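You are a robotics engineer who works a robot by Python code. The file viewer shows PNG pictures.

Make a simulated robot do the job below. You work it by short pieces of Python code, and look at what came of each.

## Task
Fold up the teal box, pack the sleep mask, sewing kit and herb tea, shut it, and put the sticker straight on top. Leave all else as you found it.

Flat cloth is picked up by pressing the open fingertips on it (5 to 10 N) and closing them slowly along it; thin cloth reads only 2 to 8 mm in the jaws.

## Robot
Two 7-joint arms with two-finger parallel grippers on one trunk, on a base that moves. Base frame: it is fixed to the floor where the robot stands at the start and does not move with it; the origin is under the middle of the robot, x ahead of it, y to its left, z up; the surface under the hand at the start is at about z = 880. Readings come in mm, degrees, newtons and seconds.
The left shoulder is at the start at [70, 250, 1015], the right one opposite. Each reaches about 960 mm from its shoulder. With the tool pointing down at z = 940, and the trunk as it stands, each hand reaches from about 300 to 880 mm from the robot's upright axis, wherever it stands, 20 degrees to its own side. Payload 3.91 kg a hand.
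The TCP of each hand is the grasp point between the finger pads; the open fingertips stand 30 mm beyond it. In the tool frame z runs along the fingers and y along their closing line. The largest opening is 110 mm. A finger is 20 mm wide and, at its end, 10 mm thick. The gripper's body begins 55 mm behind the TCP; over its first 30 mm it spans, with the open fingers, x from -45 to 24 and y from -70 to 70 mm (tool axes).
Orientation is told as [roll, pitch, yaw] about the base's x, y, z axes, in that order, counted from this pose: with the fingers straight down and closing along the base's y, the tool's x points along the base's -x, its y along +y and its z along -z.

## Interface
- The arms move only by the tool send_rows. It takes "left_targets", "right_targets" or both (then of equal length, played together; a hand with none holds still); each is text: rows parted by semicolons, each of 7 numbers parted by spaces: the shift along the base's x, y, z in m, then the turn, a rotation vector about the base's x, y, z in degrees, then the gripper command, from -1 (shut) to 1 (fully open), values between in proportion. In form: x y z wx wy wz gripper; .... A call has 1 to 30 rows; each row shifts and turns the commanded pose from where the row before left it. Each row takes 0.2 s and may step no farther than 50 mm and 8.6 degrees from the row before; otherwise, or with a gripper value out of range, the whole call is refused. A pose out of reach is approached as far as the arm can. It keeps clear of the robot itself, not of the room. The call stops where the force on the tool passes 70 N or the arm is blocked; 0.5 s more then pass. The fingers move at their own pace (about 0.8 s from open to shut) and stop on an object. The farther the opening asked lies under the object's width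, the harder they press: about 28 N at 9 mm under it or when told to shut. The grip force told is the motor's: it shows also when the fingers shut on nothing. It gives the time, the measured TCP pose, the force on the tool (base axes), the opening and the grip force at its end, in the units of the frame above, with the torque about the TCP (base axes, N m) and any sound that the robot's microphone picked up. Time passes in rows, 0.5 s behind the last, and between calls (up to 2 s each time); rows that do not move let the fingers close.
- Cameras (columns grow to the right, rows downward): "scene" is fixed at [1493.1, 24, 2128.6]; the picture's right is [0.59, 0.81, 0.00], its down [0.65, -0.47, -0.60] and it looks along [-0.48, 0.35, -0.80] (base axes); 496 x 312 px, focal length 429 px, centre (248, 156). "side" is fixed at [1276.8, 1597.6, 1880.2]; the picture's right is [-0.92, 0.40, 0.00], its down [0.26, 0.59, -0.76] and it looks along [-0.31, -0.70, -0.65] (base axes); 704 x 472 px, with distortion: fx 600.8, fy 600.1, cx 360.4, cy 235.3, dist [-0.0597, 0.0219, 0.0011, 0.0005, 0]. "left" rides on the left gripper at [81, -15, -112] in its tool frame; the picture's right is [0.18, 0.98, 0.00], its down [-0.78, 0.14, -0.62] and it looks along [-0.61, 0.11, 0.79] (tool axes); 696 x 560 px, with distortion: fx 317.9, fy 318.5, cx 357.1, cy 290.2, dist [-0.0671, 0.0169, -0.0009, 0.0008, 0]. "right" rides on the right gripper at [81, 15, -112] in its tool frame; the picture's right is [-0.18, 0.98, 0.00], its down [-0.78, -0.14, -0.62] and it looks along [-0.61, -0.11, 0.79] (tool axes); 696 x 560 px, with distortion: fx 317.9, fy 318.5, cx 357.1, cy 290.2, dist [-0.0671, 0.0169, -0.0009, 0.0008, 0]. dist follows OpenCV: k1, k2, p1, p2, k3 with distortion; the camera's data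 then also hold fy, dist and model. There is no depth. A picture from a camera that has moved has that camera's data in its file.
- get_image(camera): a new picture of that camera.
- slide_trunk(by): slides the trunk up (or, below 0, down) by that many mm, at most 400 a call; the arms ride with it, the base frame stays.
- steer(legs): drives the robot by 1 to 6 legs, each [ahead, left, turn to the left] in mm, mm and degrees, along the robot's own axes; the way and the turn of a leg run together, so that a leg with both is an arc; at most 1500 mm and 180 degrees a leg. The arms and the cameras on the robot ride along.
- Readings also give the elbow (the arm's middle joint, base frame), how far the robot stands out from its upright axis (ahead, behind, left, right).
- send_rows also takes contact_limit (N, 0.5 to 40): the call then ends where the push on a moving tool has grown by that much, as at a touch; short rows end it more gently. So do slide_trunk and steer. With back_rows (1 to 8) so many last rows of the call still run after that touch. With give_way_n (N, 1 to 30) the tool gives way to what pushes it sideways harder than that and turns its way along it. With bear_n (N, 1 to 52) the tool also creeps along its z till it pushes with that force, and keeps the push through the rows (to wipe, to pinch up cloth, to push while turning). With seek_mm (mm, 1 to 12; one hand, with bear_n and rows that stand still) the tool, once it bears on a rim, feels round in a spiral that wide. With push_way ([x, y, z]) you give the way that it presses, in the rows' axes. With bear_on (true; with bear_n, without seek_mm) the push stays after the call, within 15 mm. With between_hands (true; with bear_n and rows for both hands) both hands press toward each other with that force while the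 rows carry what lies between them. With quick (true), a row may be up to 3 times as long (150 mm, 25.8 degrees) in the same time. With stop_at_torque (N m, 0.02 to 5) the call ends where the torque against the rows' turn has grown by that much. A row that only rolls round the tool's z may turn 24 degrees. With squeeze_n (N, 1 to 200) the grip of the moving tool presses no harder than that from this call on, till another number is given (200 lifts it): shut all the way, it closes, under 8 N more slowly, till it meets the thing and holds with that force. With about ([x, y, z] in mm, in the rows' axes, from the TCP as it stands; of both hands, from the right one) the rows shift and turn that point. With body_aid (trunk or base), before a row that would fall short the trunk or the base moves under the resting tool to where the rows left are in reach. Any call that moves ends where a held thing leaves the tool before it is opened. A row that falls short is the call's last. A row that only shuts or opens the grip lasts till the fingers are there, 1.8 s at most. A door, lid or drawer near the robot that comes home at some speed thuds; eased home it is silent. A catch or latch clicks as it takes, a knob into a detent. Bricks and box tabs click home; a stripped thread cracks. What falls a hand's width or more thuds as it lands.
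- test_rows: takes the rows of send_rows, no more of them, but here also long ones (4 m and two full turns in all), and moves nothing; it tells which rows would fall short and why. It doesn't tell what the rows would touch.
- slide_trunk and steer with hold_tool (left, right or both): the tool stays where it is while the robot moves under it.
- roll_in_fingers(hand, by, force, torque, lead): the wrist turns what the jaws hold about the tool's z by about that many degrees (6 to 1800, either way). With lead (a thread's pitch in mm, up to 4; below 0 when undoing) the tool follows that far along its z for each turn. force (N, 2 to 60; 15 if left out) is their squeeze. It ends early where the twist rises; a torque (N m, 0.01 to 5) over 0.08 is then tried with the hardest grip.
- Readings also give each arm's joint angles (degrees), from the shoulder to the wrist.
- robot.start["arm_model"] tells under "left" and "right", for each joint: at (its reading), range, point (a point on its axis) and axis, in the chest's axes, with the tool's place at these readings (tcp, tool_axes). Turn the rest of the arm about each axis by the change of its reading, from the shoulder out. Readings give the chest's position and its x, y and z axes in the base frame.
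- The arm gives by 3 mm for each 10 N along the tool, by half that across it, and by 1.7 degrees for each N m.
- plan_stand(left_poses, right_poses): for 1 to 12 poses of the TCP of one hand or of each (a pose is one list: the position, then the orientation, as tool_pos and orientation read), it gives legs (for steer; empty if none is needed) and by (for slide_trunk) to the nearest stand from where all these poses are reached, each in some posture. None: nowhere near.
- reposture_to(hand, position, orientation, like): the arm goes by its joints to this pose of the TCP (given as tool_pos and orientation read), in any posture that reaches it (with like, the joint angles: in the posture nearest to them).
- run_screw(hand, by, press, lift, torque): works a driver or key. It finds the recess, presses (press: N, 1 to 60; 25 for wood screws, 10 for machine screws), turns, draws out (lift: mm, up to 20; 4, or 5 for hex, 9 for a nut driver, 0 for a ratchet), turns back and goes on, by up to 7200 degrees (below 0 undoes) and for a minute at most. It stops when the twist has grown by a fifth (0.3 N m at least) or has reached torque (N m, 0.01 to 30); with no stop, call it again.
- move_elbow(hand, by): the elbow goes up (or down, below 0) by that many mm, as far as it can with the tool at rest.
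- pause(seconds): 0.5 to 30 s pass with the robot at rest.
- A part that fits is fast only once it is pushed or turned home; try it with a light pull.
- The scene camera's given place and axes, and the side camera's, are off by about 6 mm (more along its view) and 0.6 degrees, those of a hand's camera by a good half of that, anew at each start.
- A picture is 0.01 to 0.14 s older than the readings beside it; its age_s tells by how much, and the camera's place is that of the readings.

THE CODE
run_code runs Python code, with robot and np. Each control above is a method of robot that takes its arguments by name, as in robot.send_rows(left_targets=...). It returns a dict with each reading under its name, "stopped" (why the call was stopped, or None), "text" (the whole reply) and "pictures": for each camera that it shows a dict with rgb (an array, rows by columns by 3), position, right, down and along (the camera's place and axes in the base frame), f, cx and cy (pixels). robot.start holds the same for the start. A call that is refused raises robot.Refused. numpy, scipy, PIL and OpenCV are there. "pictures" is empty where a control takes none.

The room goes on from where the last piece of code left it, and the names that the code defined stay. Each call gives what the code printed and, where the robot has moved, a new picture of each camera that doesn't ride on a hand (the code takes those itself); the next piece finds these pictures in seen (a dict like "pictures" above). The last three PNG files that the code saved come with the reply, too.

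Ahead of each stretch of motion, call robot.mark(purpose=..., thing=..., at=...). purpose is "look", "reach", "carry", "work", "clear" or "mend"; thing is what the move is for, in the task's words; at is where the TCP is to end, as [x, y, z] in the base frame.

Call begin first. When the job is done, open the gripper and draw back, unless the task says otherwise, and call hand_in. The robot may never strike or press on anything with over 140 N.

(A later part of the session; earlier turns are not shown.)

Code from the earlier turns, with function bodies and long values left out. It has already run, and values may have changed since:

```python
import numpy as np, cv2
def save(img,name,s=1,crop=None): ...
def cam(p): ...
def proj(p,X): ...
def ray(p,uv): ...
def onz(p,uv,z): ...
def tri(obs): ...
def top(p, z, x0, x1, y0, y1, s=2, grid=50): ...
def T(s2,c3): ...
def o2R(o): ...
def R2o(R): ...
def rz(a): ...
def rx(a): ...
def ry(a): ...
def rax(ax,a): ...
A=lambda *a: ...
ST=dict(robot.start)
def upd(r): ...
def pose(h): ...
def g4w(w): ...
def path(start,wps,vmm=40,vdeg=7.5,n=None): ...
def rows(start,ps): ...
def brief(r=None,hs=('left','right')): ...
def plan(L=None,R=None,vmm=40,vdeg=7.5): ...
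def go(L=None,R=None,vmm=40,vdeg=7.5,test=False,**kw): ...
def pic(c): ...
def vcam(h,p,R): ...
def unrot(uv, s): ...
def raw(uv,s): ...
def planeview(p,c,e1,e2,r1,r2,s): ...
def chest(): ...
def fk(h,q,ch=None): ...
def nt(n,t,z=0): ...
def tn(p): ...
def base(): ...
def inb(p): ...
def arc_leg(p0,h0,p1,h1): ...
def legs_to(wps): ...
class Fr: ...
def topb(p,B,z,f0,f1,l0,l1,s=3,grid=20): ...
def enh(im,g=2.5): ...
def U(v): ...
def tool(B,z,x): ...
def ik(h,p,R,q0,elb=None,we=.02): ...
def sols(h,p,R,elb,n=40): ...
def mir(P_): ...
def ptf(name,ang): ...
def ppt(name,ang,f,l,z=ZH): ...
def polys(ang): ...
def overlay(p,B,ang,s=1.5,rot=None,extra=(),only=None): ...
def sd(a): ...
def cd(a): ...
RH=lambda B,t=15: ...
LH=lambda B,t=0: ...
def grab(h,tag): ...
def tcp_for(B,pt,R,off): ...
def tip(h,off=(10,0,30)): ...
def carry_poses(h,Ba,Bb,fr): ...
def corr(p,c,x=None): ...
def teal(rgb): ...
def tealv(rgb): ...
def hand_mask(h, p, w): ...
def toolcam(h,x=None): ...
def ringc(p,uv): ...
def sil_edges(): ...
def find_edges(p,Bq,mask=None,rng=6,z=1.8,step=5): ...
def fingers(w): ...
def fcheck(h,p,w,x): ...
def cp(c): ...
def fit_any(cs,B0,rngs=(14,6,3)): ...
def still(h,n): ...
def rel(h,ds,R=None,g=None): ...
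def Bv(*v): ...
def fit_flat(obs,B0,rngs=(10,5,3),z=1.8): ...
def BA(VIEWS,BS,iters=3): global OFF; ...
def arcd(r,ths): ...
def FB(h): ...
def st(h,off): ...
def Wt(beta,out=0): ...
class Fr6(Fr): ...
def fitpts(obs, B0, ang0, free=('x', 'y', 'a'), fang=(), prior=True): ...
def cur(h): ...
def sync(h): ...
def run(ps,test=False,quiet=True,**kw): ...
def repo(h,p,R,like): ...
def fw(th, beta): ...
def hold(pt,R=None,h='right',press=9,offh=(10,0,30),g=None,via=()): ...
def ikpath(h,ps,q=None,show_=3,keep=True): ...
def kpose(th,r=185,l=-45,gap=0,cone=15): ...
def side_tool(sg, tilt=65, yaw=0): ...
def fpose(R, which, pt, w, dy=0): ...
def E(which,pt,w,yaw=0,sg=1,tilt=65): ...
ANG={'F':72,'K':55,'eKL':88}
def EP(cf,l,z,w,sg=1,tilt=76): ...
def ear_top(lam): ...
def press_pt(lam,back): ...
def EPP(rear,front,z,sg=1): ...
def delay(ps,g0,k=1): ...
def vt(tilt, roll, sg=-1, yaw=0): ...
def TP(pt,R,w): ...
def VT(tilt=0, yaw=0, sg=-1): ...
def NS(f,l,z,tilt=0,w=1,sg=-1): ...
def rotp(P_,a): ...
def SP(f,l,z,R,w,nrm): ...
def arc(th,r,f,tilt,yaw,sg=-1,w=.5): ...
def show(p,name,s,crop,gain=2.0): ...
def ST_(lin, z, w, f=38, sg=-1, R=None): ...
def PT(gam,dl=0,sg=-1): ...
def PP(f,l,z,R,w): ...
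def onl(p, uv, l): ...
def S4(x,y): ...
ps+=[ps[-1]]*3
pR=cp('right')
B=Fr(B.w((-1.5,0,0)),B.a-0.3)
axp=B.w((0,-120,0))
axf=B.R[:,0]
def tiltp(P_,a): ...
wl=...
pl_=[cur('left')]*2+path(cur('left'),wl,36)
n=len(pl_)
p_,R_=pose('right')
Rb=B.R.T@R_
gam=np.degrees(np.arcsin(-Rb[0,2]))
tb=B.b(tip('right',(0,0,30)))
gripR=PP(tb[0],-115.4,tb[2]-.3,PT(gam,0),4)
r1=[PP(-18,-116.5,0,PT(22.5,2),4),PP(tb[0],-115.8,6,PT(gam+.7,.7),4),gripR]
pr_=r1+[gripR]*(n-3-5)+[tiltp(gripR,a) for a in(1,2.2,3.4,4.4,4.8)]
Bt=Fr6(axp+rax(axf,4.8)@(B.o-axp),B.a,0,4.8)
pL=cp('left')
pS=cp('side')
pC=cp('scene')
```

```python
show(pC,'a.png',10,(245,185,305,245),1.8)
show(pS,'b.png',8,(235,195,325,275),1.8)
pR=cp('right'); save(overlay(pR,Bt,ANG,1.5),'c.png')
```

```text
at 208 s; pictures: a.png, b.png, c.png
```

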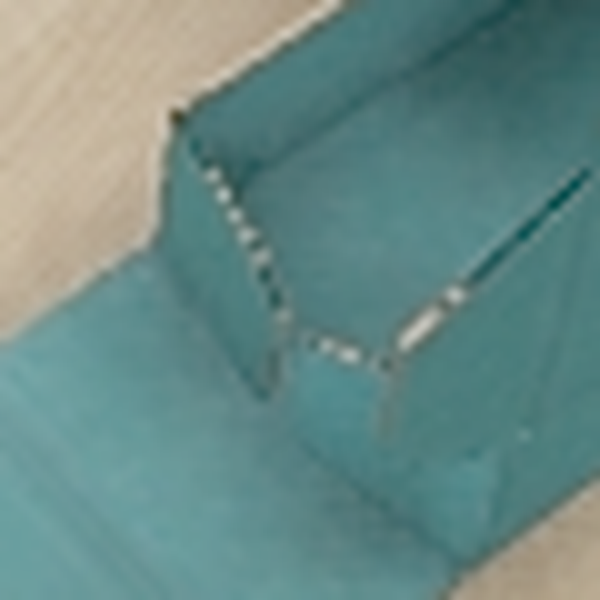

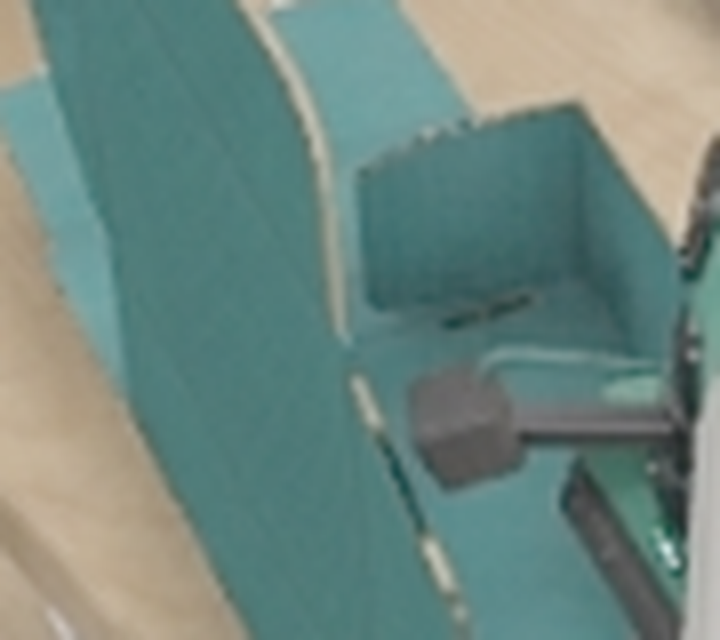

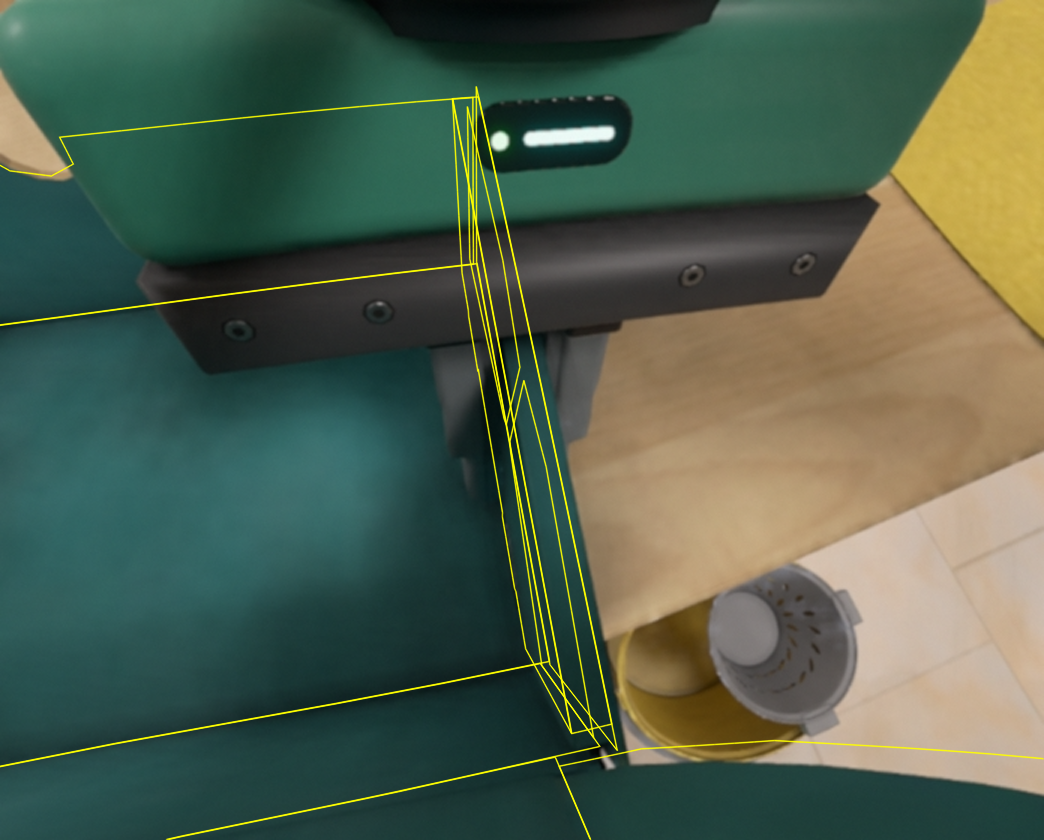

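```python
obs=[(pC,(2450+265,1850+402),10,'eFL',83,187),(pC,(2450+288,1850+325),10,'eFL',138,187),(pC,(2450+180,1850+120),10,'F',154.3,116),
     (pS,(235*8+358,195*8+172),8,'eFL',138,187),(pS,(235*8+370,195*8+308),8,'eFL',83,187),(pS,(235*8+580,195*8+102),8,'F',154.3,116),
     (pC,(2450+295,1850+330),10,'eKL',-138,187),(pC,(2450+465,1850+565),10,'base',-76,117.5),(pC,(2450+158,1850+240),10,'base',76,117.5)]
Bq,an=fitpts(obs,Bt,dict(ANG),fang=('eFL','eKL','F'))
save(overlay(pC,Bq,an,10),'a.png',1,crop=(2450,1850,3050,2450))
```

```text
pose [1004.7  581.6  890. ] 182.34 pitch 0 roll 4.8 in B [-0.8 -1.5 10. ] {'eFL': 78.2, 'eKL': 74.3, 'F': 94.5} res [0.4 0.9 2.  1.8 1.  1.9 0.  0.3 1. ]
at 208 s; pictures: a.png
```

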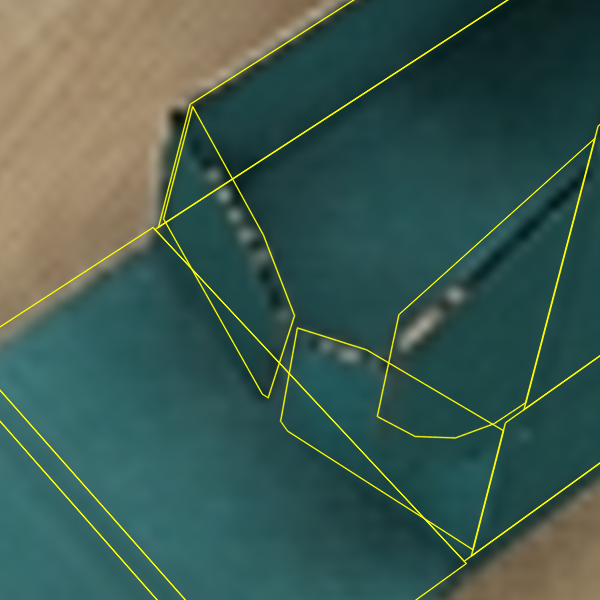

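```python
w0=[NS(8,290,18,42,.5,1),NS(8,277,18,43,.5,1),NS(8,267,19,44,.5,1)]
w1=[arc(9,149,8,45,0,1),arc(13,149,8,47,0,1),arc(22,149,8,52,0,1),arc(34,149,8,56,0,1)]
pl_=w0+[w1[0],w1[0]]+path(w1[0],w1[1:],17)
gl=lambda P_,w:(P_[0],P_[1],g4w(w))
dn=lambda P_,d:(P_[0]-A(0,0,d),P_[1],P_[2])
pr_=[tiltp(gripR,a) for a in(4.8,4.8,3.4,1.6,0)]+[gl(gripR,13.5)]*2
pr_+=[gl(gripR,10.2)]*(len(pl_)-len(pr_)); print(len(pl_),len(pr_))
robot.mark(purpose='work',thing='teal box, left side wall',at=[float(x) for x in pl_[-1][0]])
r=run({'left':pl_,'right':pr_}); st('right',(0,0,30)); st('left',(10,0,30)); print(ST['right_grip_force'],ST['right_moment'])
an=dict(ANG,OL=28,SL=6,IL=6)
pL=cp('left'); save(overlay(pL,B,an,1.5),'a.png')
pS=cp('side'); show(pS,'b.png',8,(235,185,325,275),1.8)
pC=cp('scene'); show(pC,'c.png',8,(225,175,315,255),1.8)
```

```text
9 9
right tip [ -13.8 -115.8    9.8] F [-0.4 -1.6  4. ] w 10.9 None
left tip [  7.2 243.6  82.6] F [ 0.2  0.9 -1.1] w 0.0 None
2.2 [-0.18, 0.33, -0.15]
at 210 s; pictures: scene, side, a.png, b.png, c.png
```

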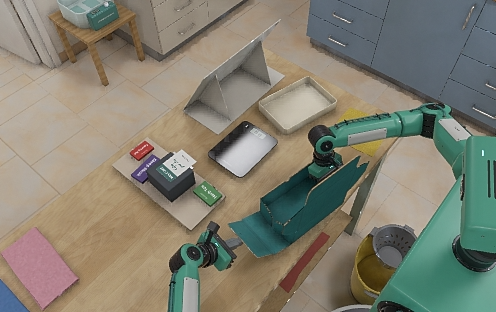

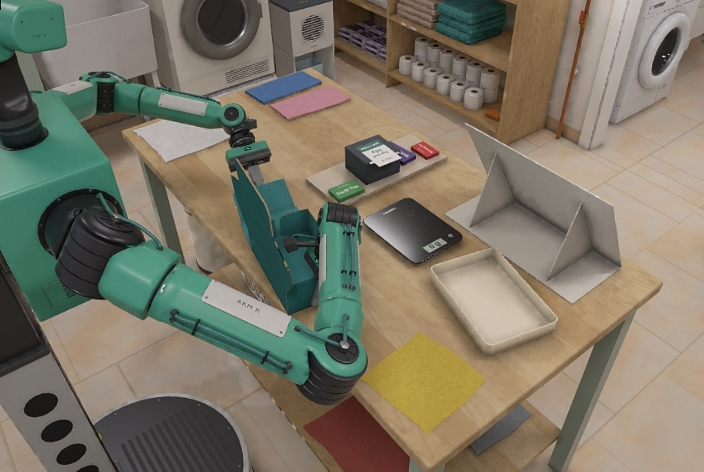

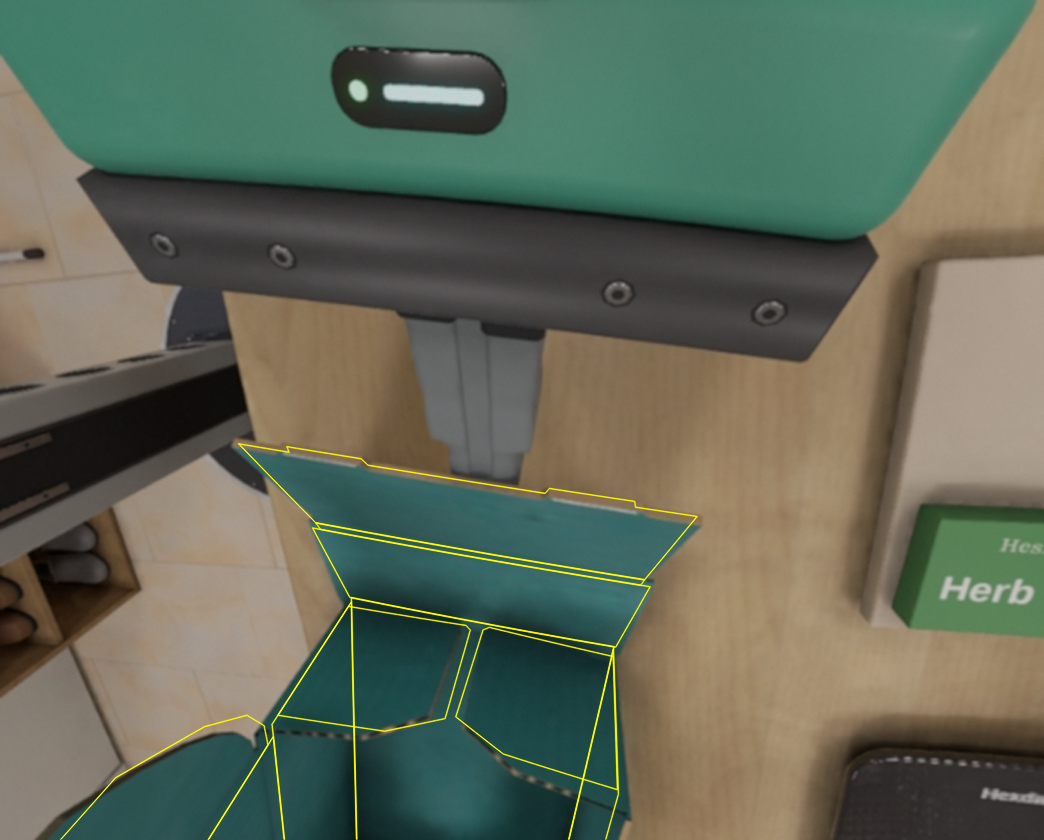

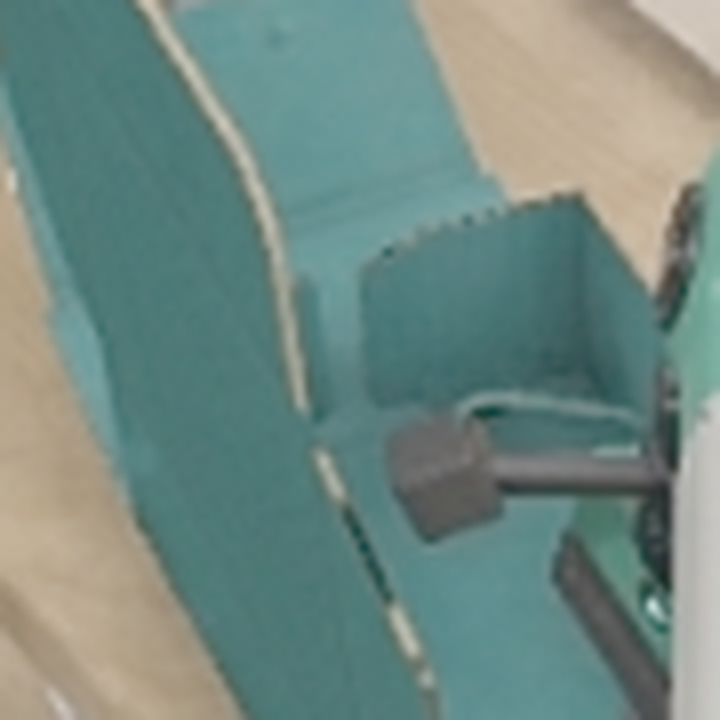

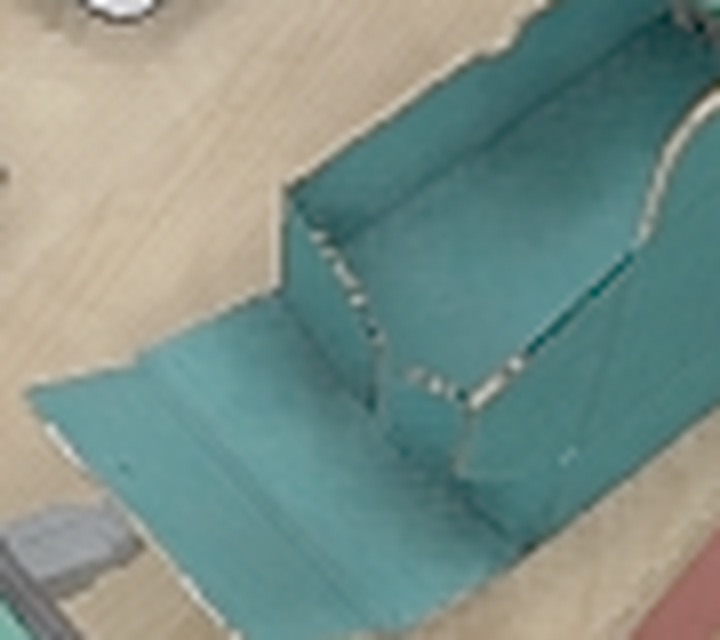

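```python
w1=[arc(42,149,10,56,0,1),arc(52,149,18,48,-3,1),arc(62,149,28,39,-14,1),arc(71,148,34,30,-30,1),arc(80,147,36,20,-50,1),arc(87,146,36,11,-68,1)]
ps=path(cur('left'),w1,26,8.3); print(len(ps))
chk=[SP(36,113,147,VT(6,-78,1),6,A(0,-1,0)),SP(38,97,143,VT(2,-87,1),22,A(0,-1,0)),ST_(88,133,44,sg=1),ST_(63,99,66,sg=1),ST_(60,64,63,sg=1),ST_(108,20,12.5,sg=1),ST_(110,10,12,f=-20,sg=1,R=PT(23,3,1))]
run({'left':ps+path(ps[-1],chk,40,8)},test=True); q=ikpath('left',ps+path(ps[-1],chk,40,8))
```

```text
12
22 rows; every row is in reach
0 [ 65.  51. -80.  98. 126. -55. 106.] e 0.0 elb [-291.  623.  275.] wr [ 11. 415. 219.] tcp [ 11. 259. 111.]
3 [ 77.  44. -86. 101. 109. -59. 115.] e 0.0 elb [-236.  598.  319.] wr [ 28. 339. 295.] tcp [ 28. 219. 148.]
6 [ 83.  37. -88. 101. 101. -66. 106.] e 0.0 elb [-197.  568.  344.] wr [ 35. 280. 330.] tcp [ 34. 190. 163.]
9 [ 87.  31. -91. 101.  96. -72.  94.] e 0.0 elb [-164.  533.  368.] wr [ 37. 222. 352.] tcp [ 36. 164. 171.]
12 [ 91.  23. -94.  99.  93. -79.  81.] e 0.0 elb [-134.  490.  389.] wr [ 36. 162. 364.] tcp [ 36. 136. 175.]
15 [ 90.  15. -98.  94.  90. -82.  69.] e 0.0 elb [-109.  438.  386.] wr [ 38. 102. 333.] tcp [ 38. 102. 143.]
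18 [  83.   15. -103.   91.   84.  -76.   68.] e 0.0 elb [-112.  437.  335.] wr [ 40. 114. 239.] tcp [ 35. 114.  49.]
21 [  80.   12. -102.   83.  100.  -88.   62.] e 0.0 elb [-109.  416.  311.] wr [ 66. 105. 212.] tcp [ -8. 114.  38.]
at 210 s; pictures: scene, side
```

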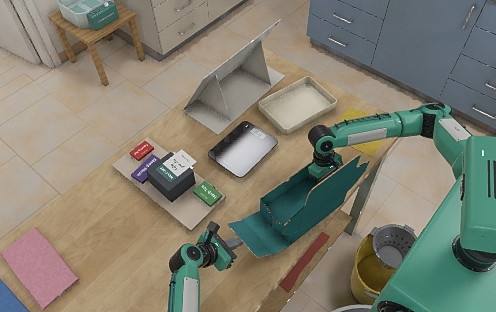

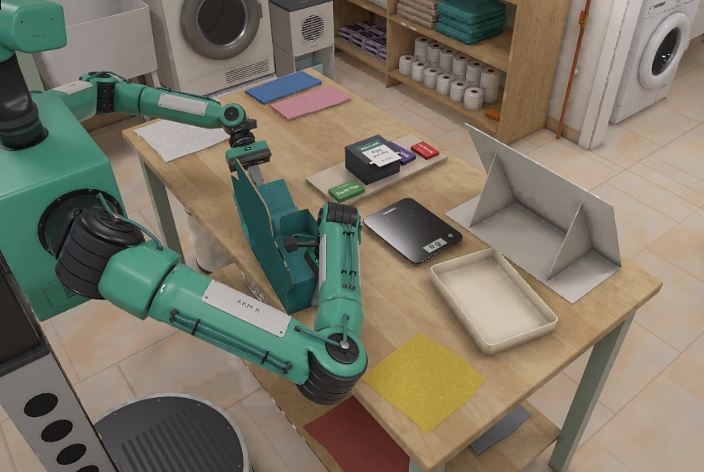

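```python
robot.mark(purpose='work',thing='teal box, left side wall',at=[float(x) for x in ps[-1][0]])
r=run({'left':ps}); st('right',(0,0,30)); st('left',(0,0,30)); print(ST['right_grip_force'],ST['right_moment'])
ANG.update(F=88,K=88.5)
an=dict(ANG,OL=81,SL=6,IL=6)
pL=cp('left'); save(overlay(pL,B,an,1.5),'a.png'); show(pL,'b.png',4,(130,240,430,560),1.8)
pC=cp('scene'); save(overlay(pC,B,an,4),'c.png',1,crop=(800,450,1600,1250))
```

```text
right tip [ -13.9 -115.5   10.1] F [-0.5 -1.1  6.4] w 10.5 None
left tip [ 35.4 140.6 144.9] F [0.7 0.8 0.4] w 0.0 None
1.4 [-0.09, 0.36, 0.06]
at 213 s; pictures: scene, side, a.png, b.png, c.png
```

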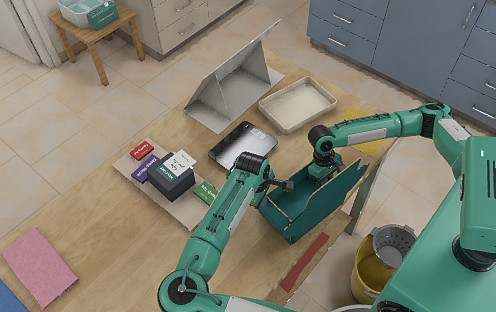

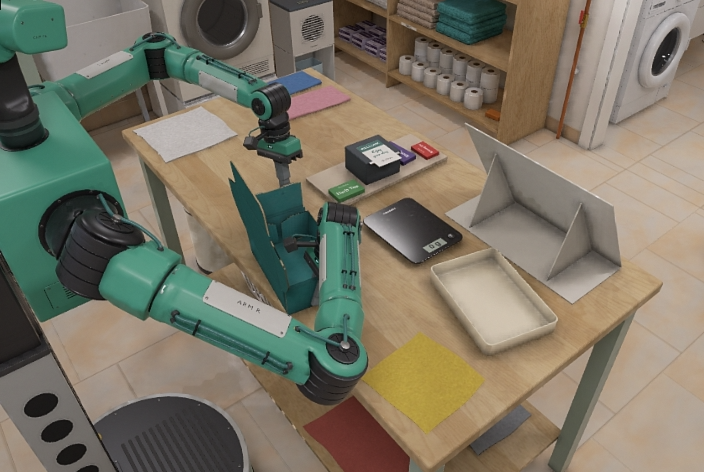

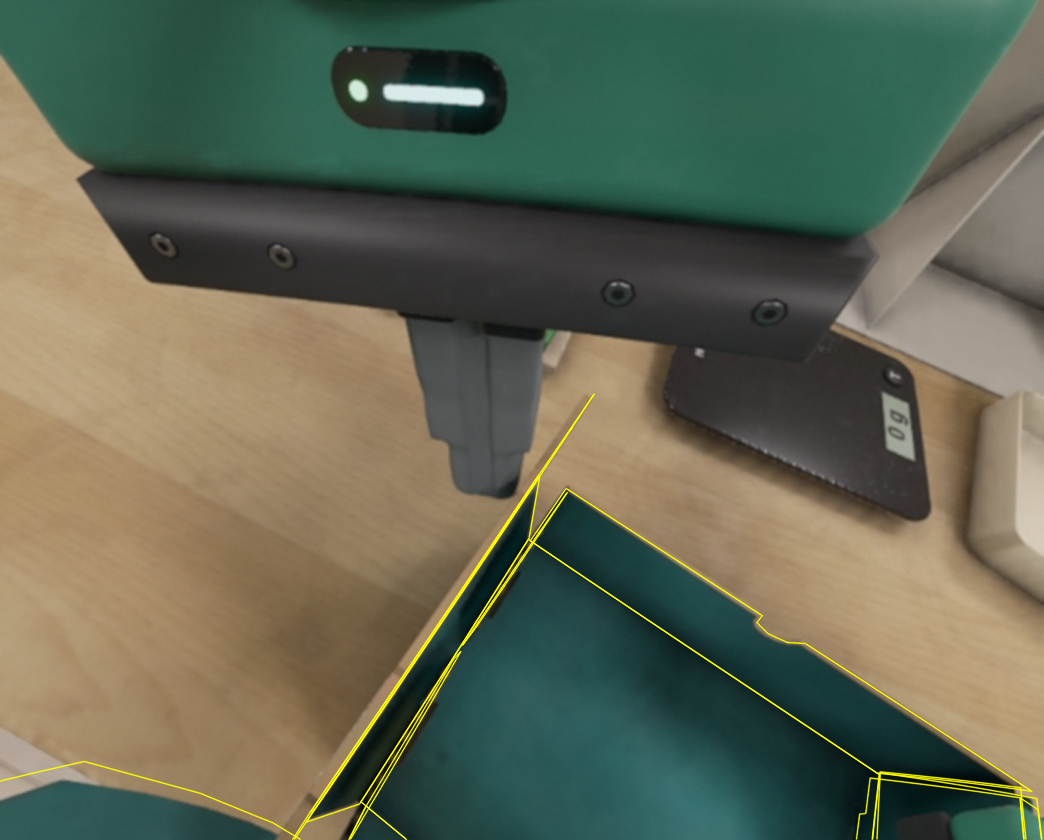

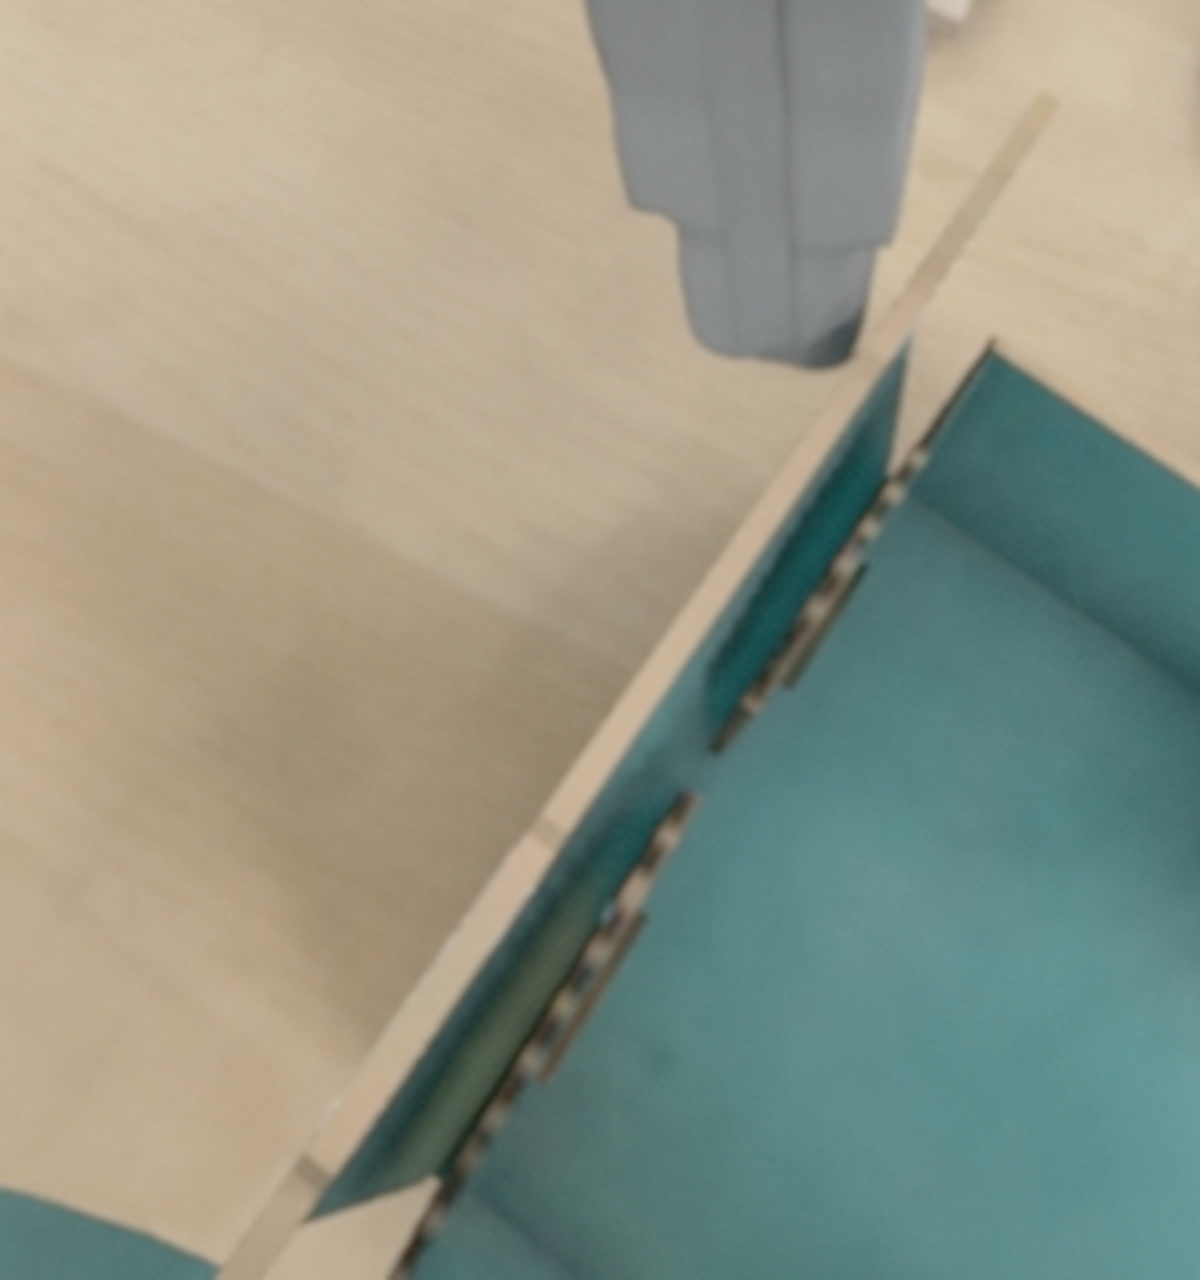

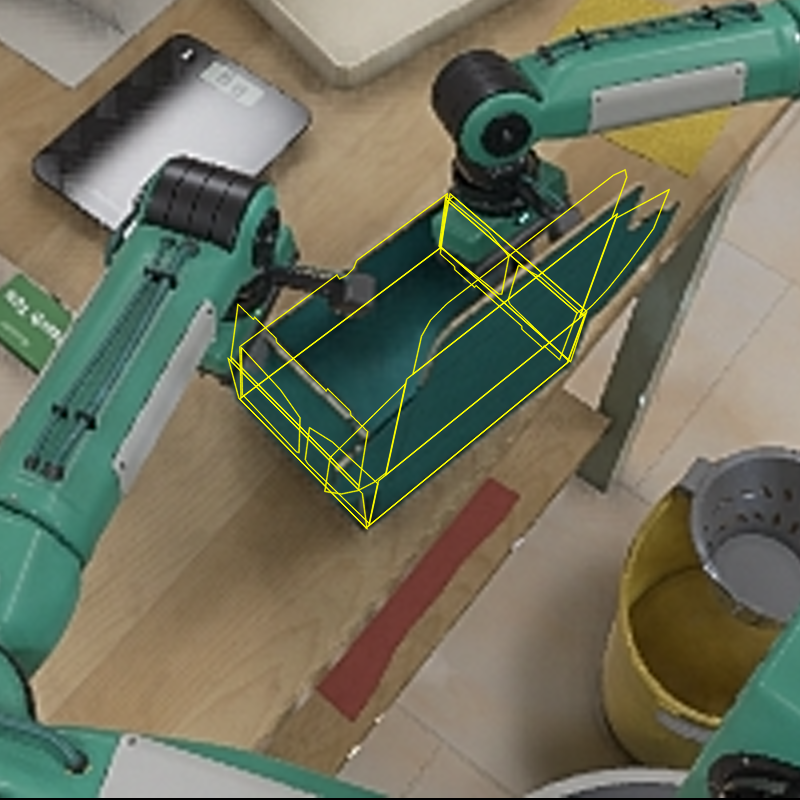

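```python
wp=[SP(36,113,147,VT(6,-79,1),6,A(0,-1,0)),SP(38,97,143,VT(2,-87,1),22,A(0,-1,0)),ST_(88,133,44,sg=1),ST_(73,118,62,sg=1),ST_(63,99,66,sg=1),ST_(59,82,67,sg=1),ST_(60,64,63,sg=1)]
ps=delay(path(cur('left'),wp,14,7),cur('left')[2]); print(len(ps))
robot.mark(purpose='work',thing='teal box, left inner wall',at=[float(x) for x in ps[-1][0]])
r=run({'left':ps}); st('right',(0,0,30)); st('left',(0,0,30)); print(ST['right_grip_force'],ST['left_grip_force'])
ANG.update(K=85.5)
an=dict(ANG,OL=88,SL=60,IL=55)
pL=cp('left'); save(overlay(pL,B,an,1.5),'a.png')
```

```text
11
right tip [ -13.9 -115.7   10. ] F [ 0.4 -0.5  6.2] w 10.4 None
left tip [37.3 91.5 64.2] F [-1.   0.5  1.3] w 62.5 None
1.5 0.0
at 216 s; pictures: scene, side, a.png
```

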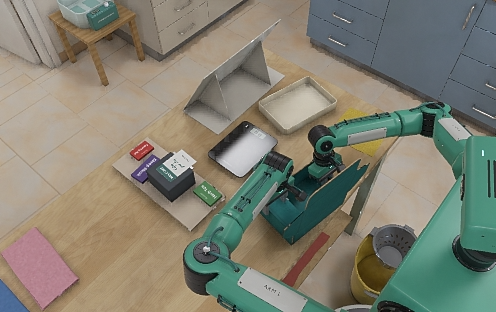

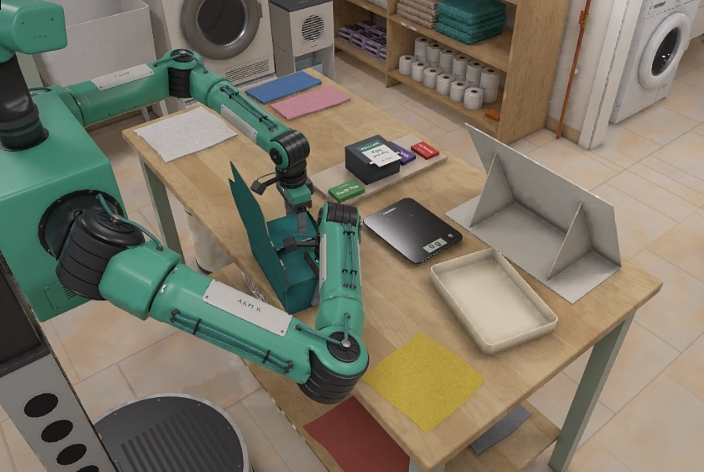

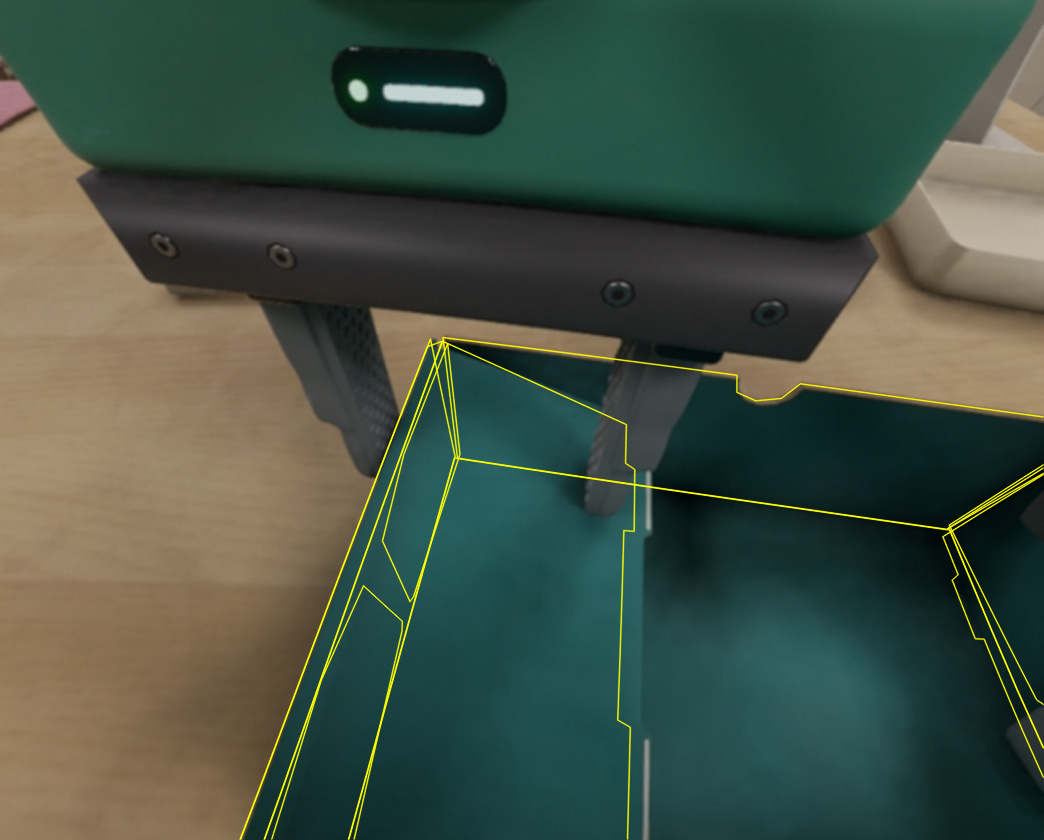

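```python
wp=[ST_(66,48,56,f=27,sg=1,R=PT(4,0,1)),ST_(77,36,44.5,f=14,sg=1,R=PT(9,0,1)),ST_(90,27,31,f=1,sg=1,R=PT(14,.5,1)),ST_(101,22,20,f=-11,sg=1,R=PT(18.5,1,1)),ST_(108,20,13.5,f=-18,sg=1,R=PT(21,2,1))]
ps=delay(path(cur('left'),wp,12,7),cur('left')[2])
ps+=[PP(-19,116.6,17,PT(22,3,1),8.3),PP(-19,117.2,13,PT(22,3.4,1),8.3)]+[PP(-19,117.2,13-3.3*i,PT(22+.33*i,3.4,1),8.3) for i in range(1,7)]
ps+=[ps[-1]]*2; print(len(ps))
robot.mark(purpose='work',thing='teal box, left inner wall (press tabs home)',at=[float(x) for x in PP(-17,116,10,PT(20,2,1),8)[0]])
r=run({'left':ps}); st('right',(0,0,30)); st('left',(0,0,30)); print(ST['right_grip_force'],ST['left_grip_force'],ST['left_moment'])
p_,R_=pose('left'); print('rail',B.b(p_+R_@A(-24,0,-55)).round(1))
pL=cp('left'); show(pL,'a.png',3,(150,180,490,560),1.6)
```

```text
17
right tip [ -15.9 -115.1   11.1] F [2.  0.8 5.4] w 10.4 None
left tip [-15.6 115.6  10.4] F [-7.3  7.2 45.8] w 12.6 None
1.1 12.9 [0.7, 2.33, 0.25]
rail [ 35.9 113.8  82.1]
at 220 s; pictures: scene, side, a.png
```

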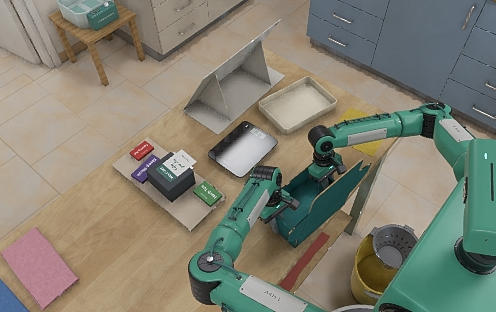

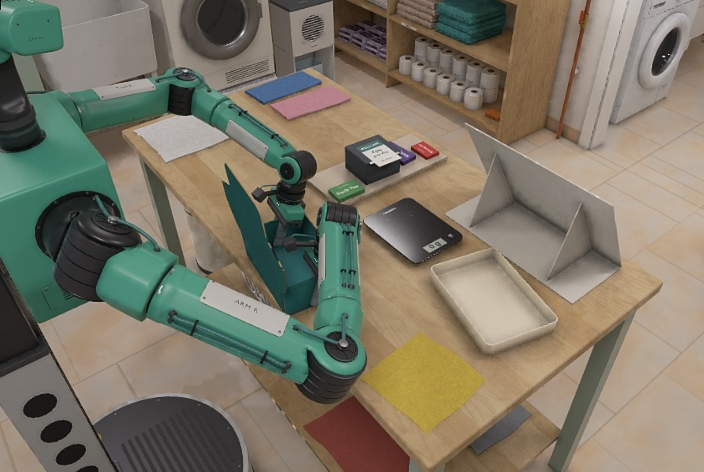

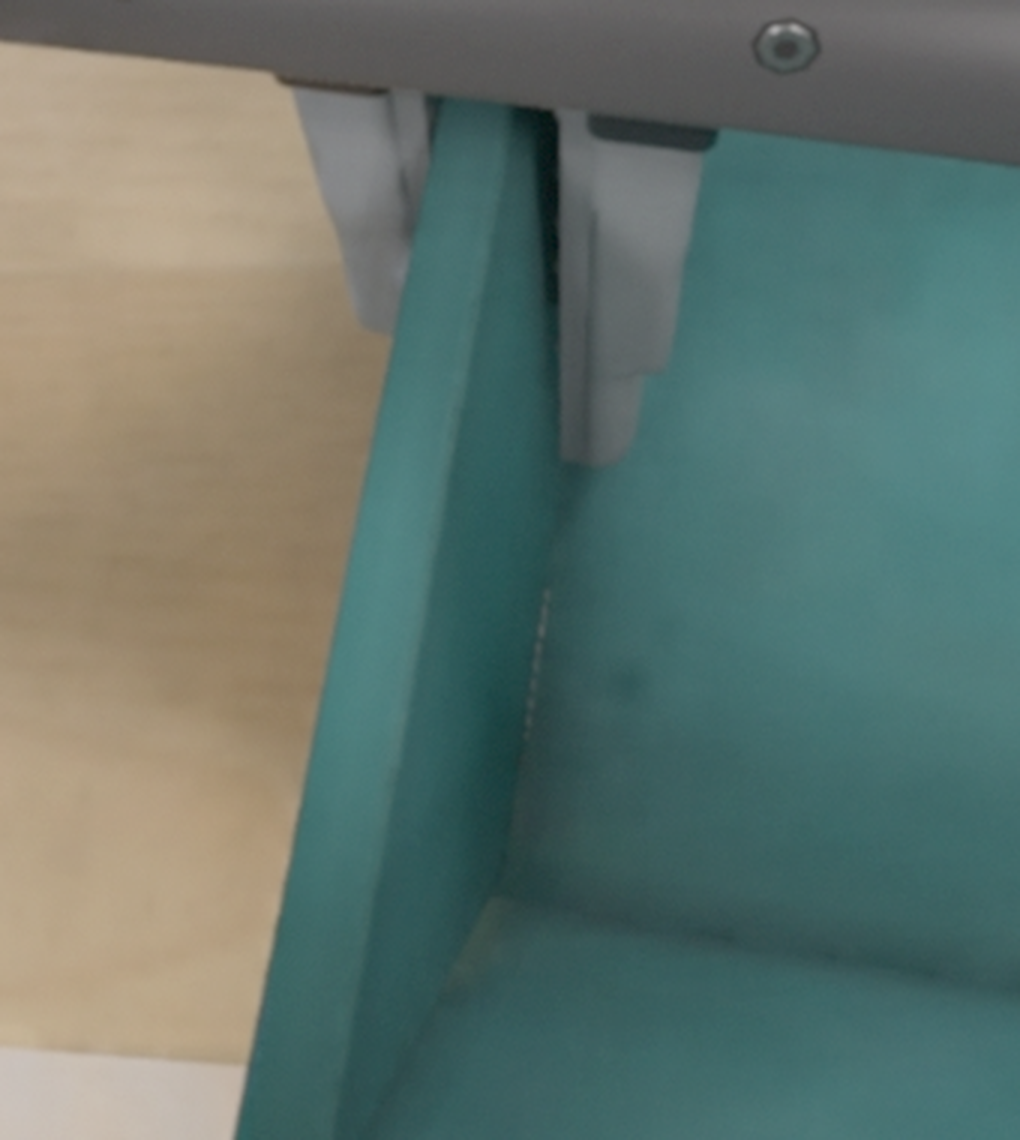

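```python
ANG.update(OL=90,SL=90,IL=90)
pS=cp('side'); save(overlay(pS,B,ANG,4),'a.png',1,crop=(800,550,1700,1400))
pC=cp('scene'); save(overlay(pC,B,ANG,4),'c.png',1,crop=(800,450,1600,1250))
pR=cp('right'); im=np.concatenate([overlay(pL,B,ANG,1.2),overlay(pR,B,ANG,1.2)],1); save(im,'b.png')
```

```text
at 220 s; pictures: a.png, c.png, b.png
```

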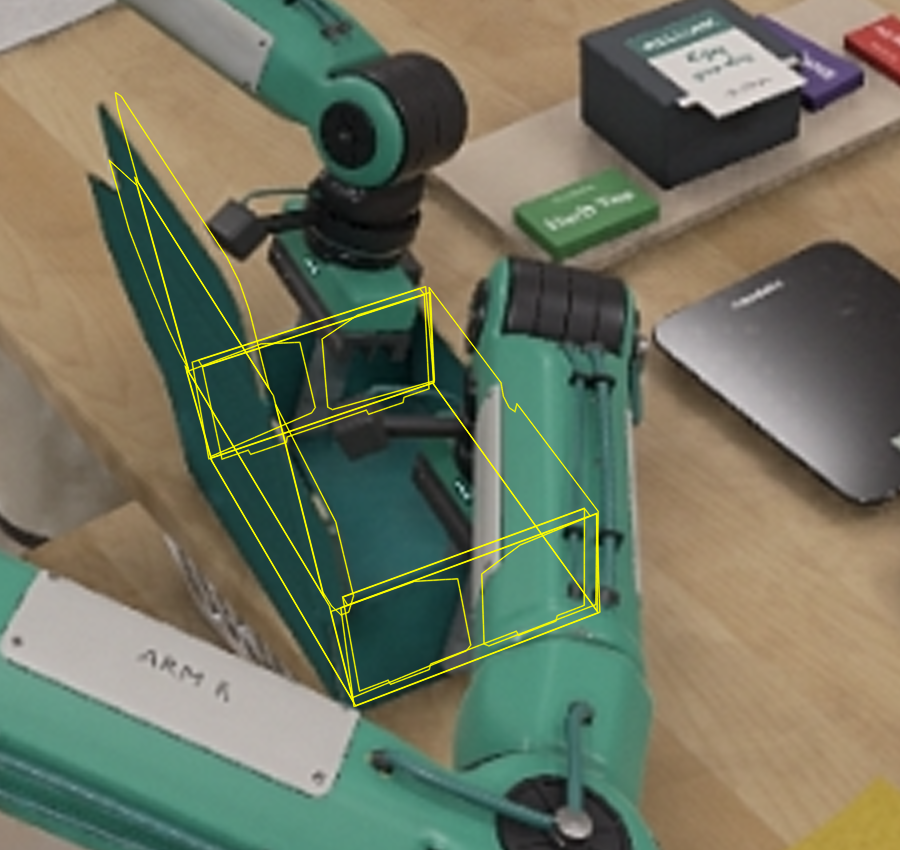

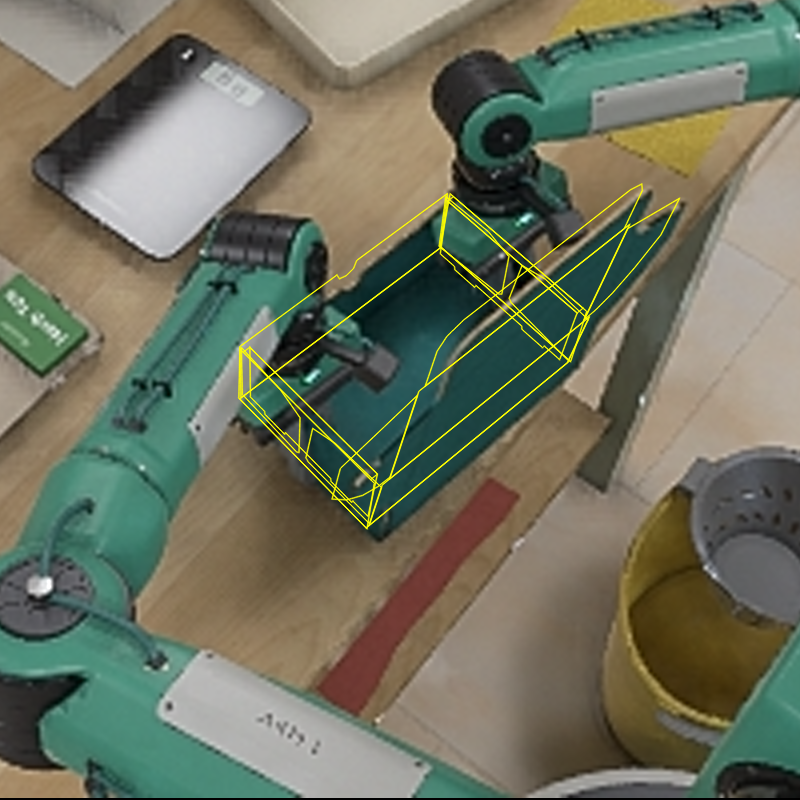

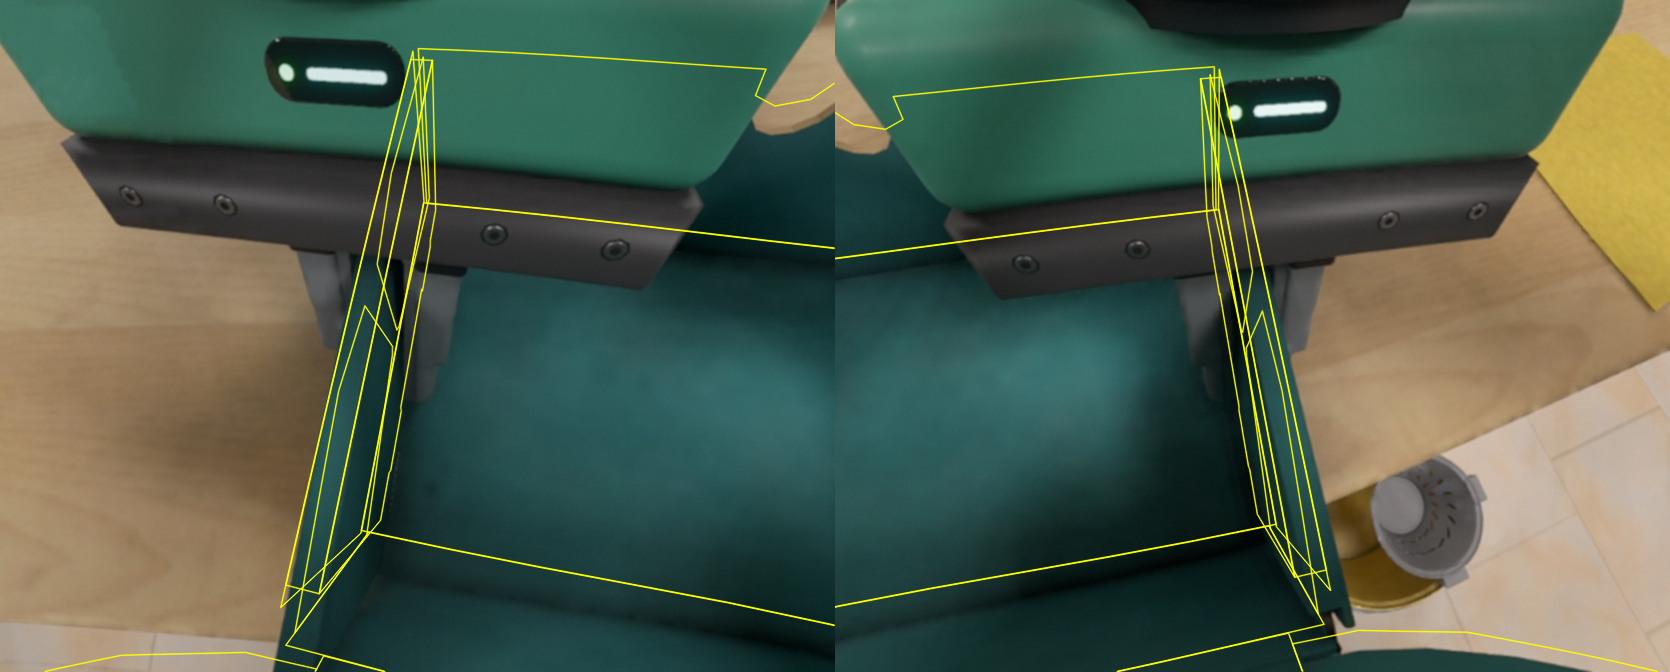

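```python
obs=[(pC,(800+380,450+541),4,'base',-76,117.5),(pC,(800+578,450+367),4,'base',-76,-117.5),(pC,(800+349,450+288),4,'F',154.3,11),
     (pS,(800+190,550+464),4,'base',-76,117.5),(pL,(378,575),1.2,'base',-76,109),(pL,(753,123),1.2,'F',154.3,11),(pR,(889-835,140),1.2,'F',154.3,-11),(pR,(1272-835,548),1.2,'base',-76,-110),
     (pS,(800+90,550+173),4,'DL',-273,175),(pC,(800+686,450+205),4,'DR',-273,-175)]
Bq,an=fitpts(obs,B,dict(ANG),fang=('F','K'))
im=np.concatenate([overlay(pL,Bq,an,1.2),overlay(pR,Bq,an,1.2)],1); save(im,'b.png')
for h in('left','right'):
    p_,R_=pose(h); print(h,Bq.b(tip(h,(0,0,30))).round(1),(Bq.R.T@R_)[:,1].round(3))
for f,l in [(-76,117),(-76,-117)]: print(tn(Bq.w((f,l,0))))
```

```text
pose [1015.1  580.5  880. ] 185.73 pitch 0 roll 0 in B [-11.1   0.3   0. ] {'F': 94.8, 'K': 86.2} res [ 0.4  0.4  1.   1.2  2.5 12.6 11.1  5.4  1.5  1.3]
left [ -1.1 115.4  10.4] [0.016 0.999 0.034]
right [  -8.3 -115.2   11.1] [ 0.026  1.    -0.002]
[734.41494806 193.06589866 880.        ]
[767.67296096 424.69038911 880.        ]
at 220 s; pictures: b.png
```

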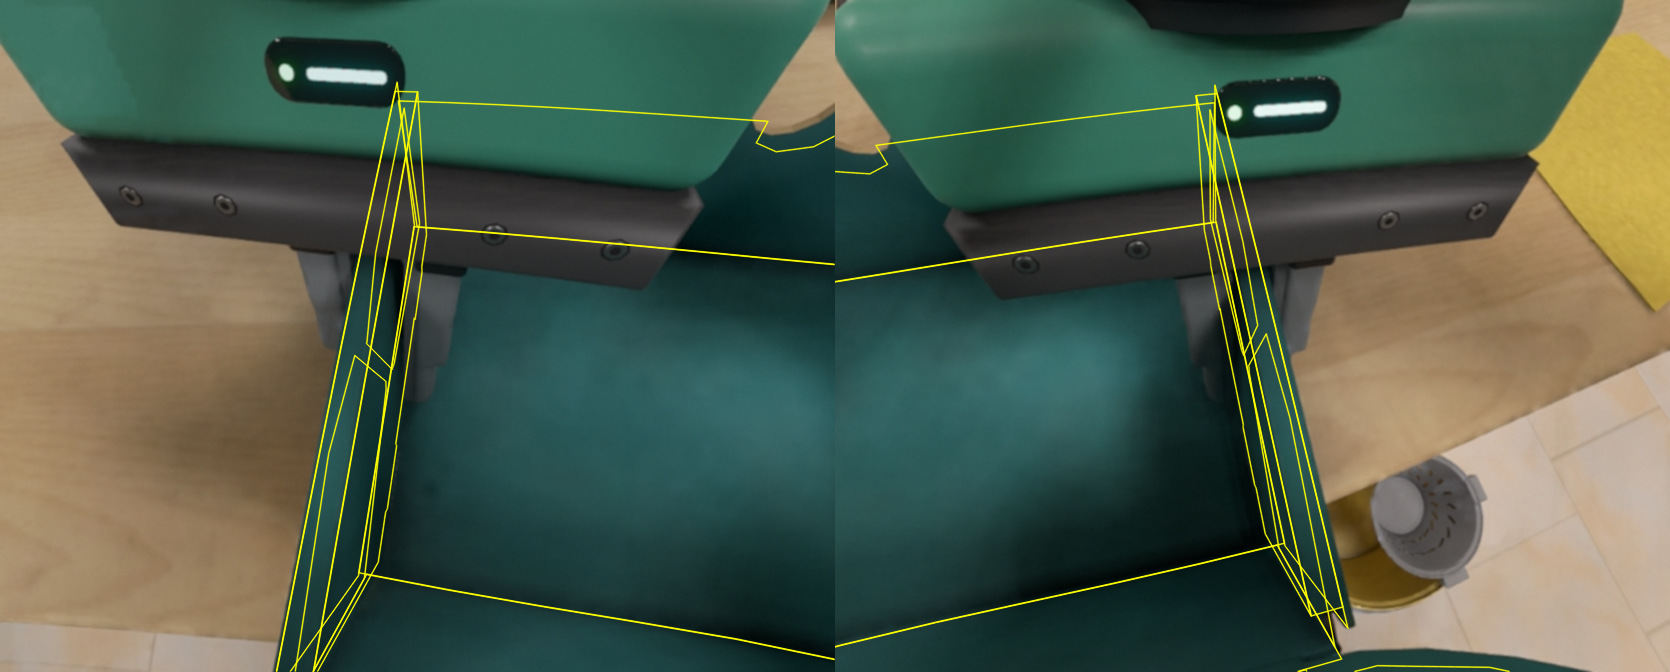

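```python
B=Fr(Bq.o,Bq.a); ANG.update(F=90,K=86)
gripR=PP(-8.3,-115.3,9.0,PT(gam,0),4)
pl_=[PP(-4,117,2,PT(23,3,1),8.3),PP(-5,116.8,11,PT(22,2.8,1),11.5),PP(-9,116.8,15,PT(22,2.6,1),11.5),PP(-16,117,15,PT(22,2.8,1),11.5),PP(-18,117.6,15,PT(22,3.4,1),6.5),PP(-18,118.4,15,PT(22,4,1),6.5),PP(-18,118.4,14.5,PT(22,4,1),6.5),PP(-18,118.4,14.5,PT(22,4,1),6.5)]
r=run({'left':pl_,'right':[gripR]*len(pl_)}); st('right',(0,0,30)); st('left',(0,0,30)); print(ST['right_grip_force'],ST['left_grip_force'],ST['left_moment'])
pL=cp('left'); show(pL,'a.png',3,(150,180,490,560),1.6)
```

```text
right tip [  -9.5 -115.9   11.6] F [-3.8 -0.6  8.9] w 9.5 None
left tip [-15.8 114.4  16.7] F [ 6.1 -2.8  3.7] w 11.5 None
18.1 15.3 [0.93, 0.55, 0.73]
at 222 s; pictures: scene, side, a.png
```

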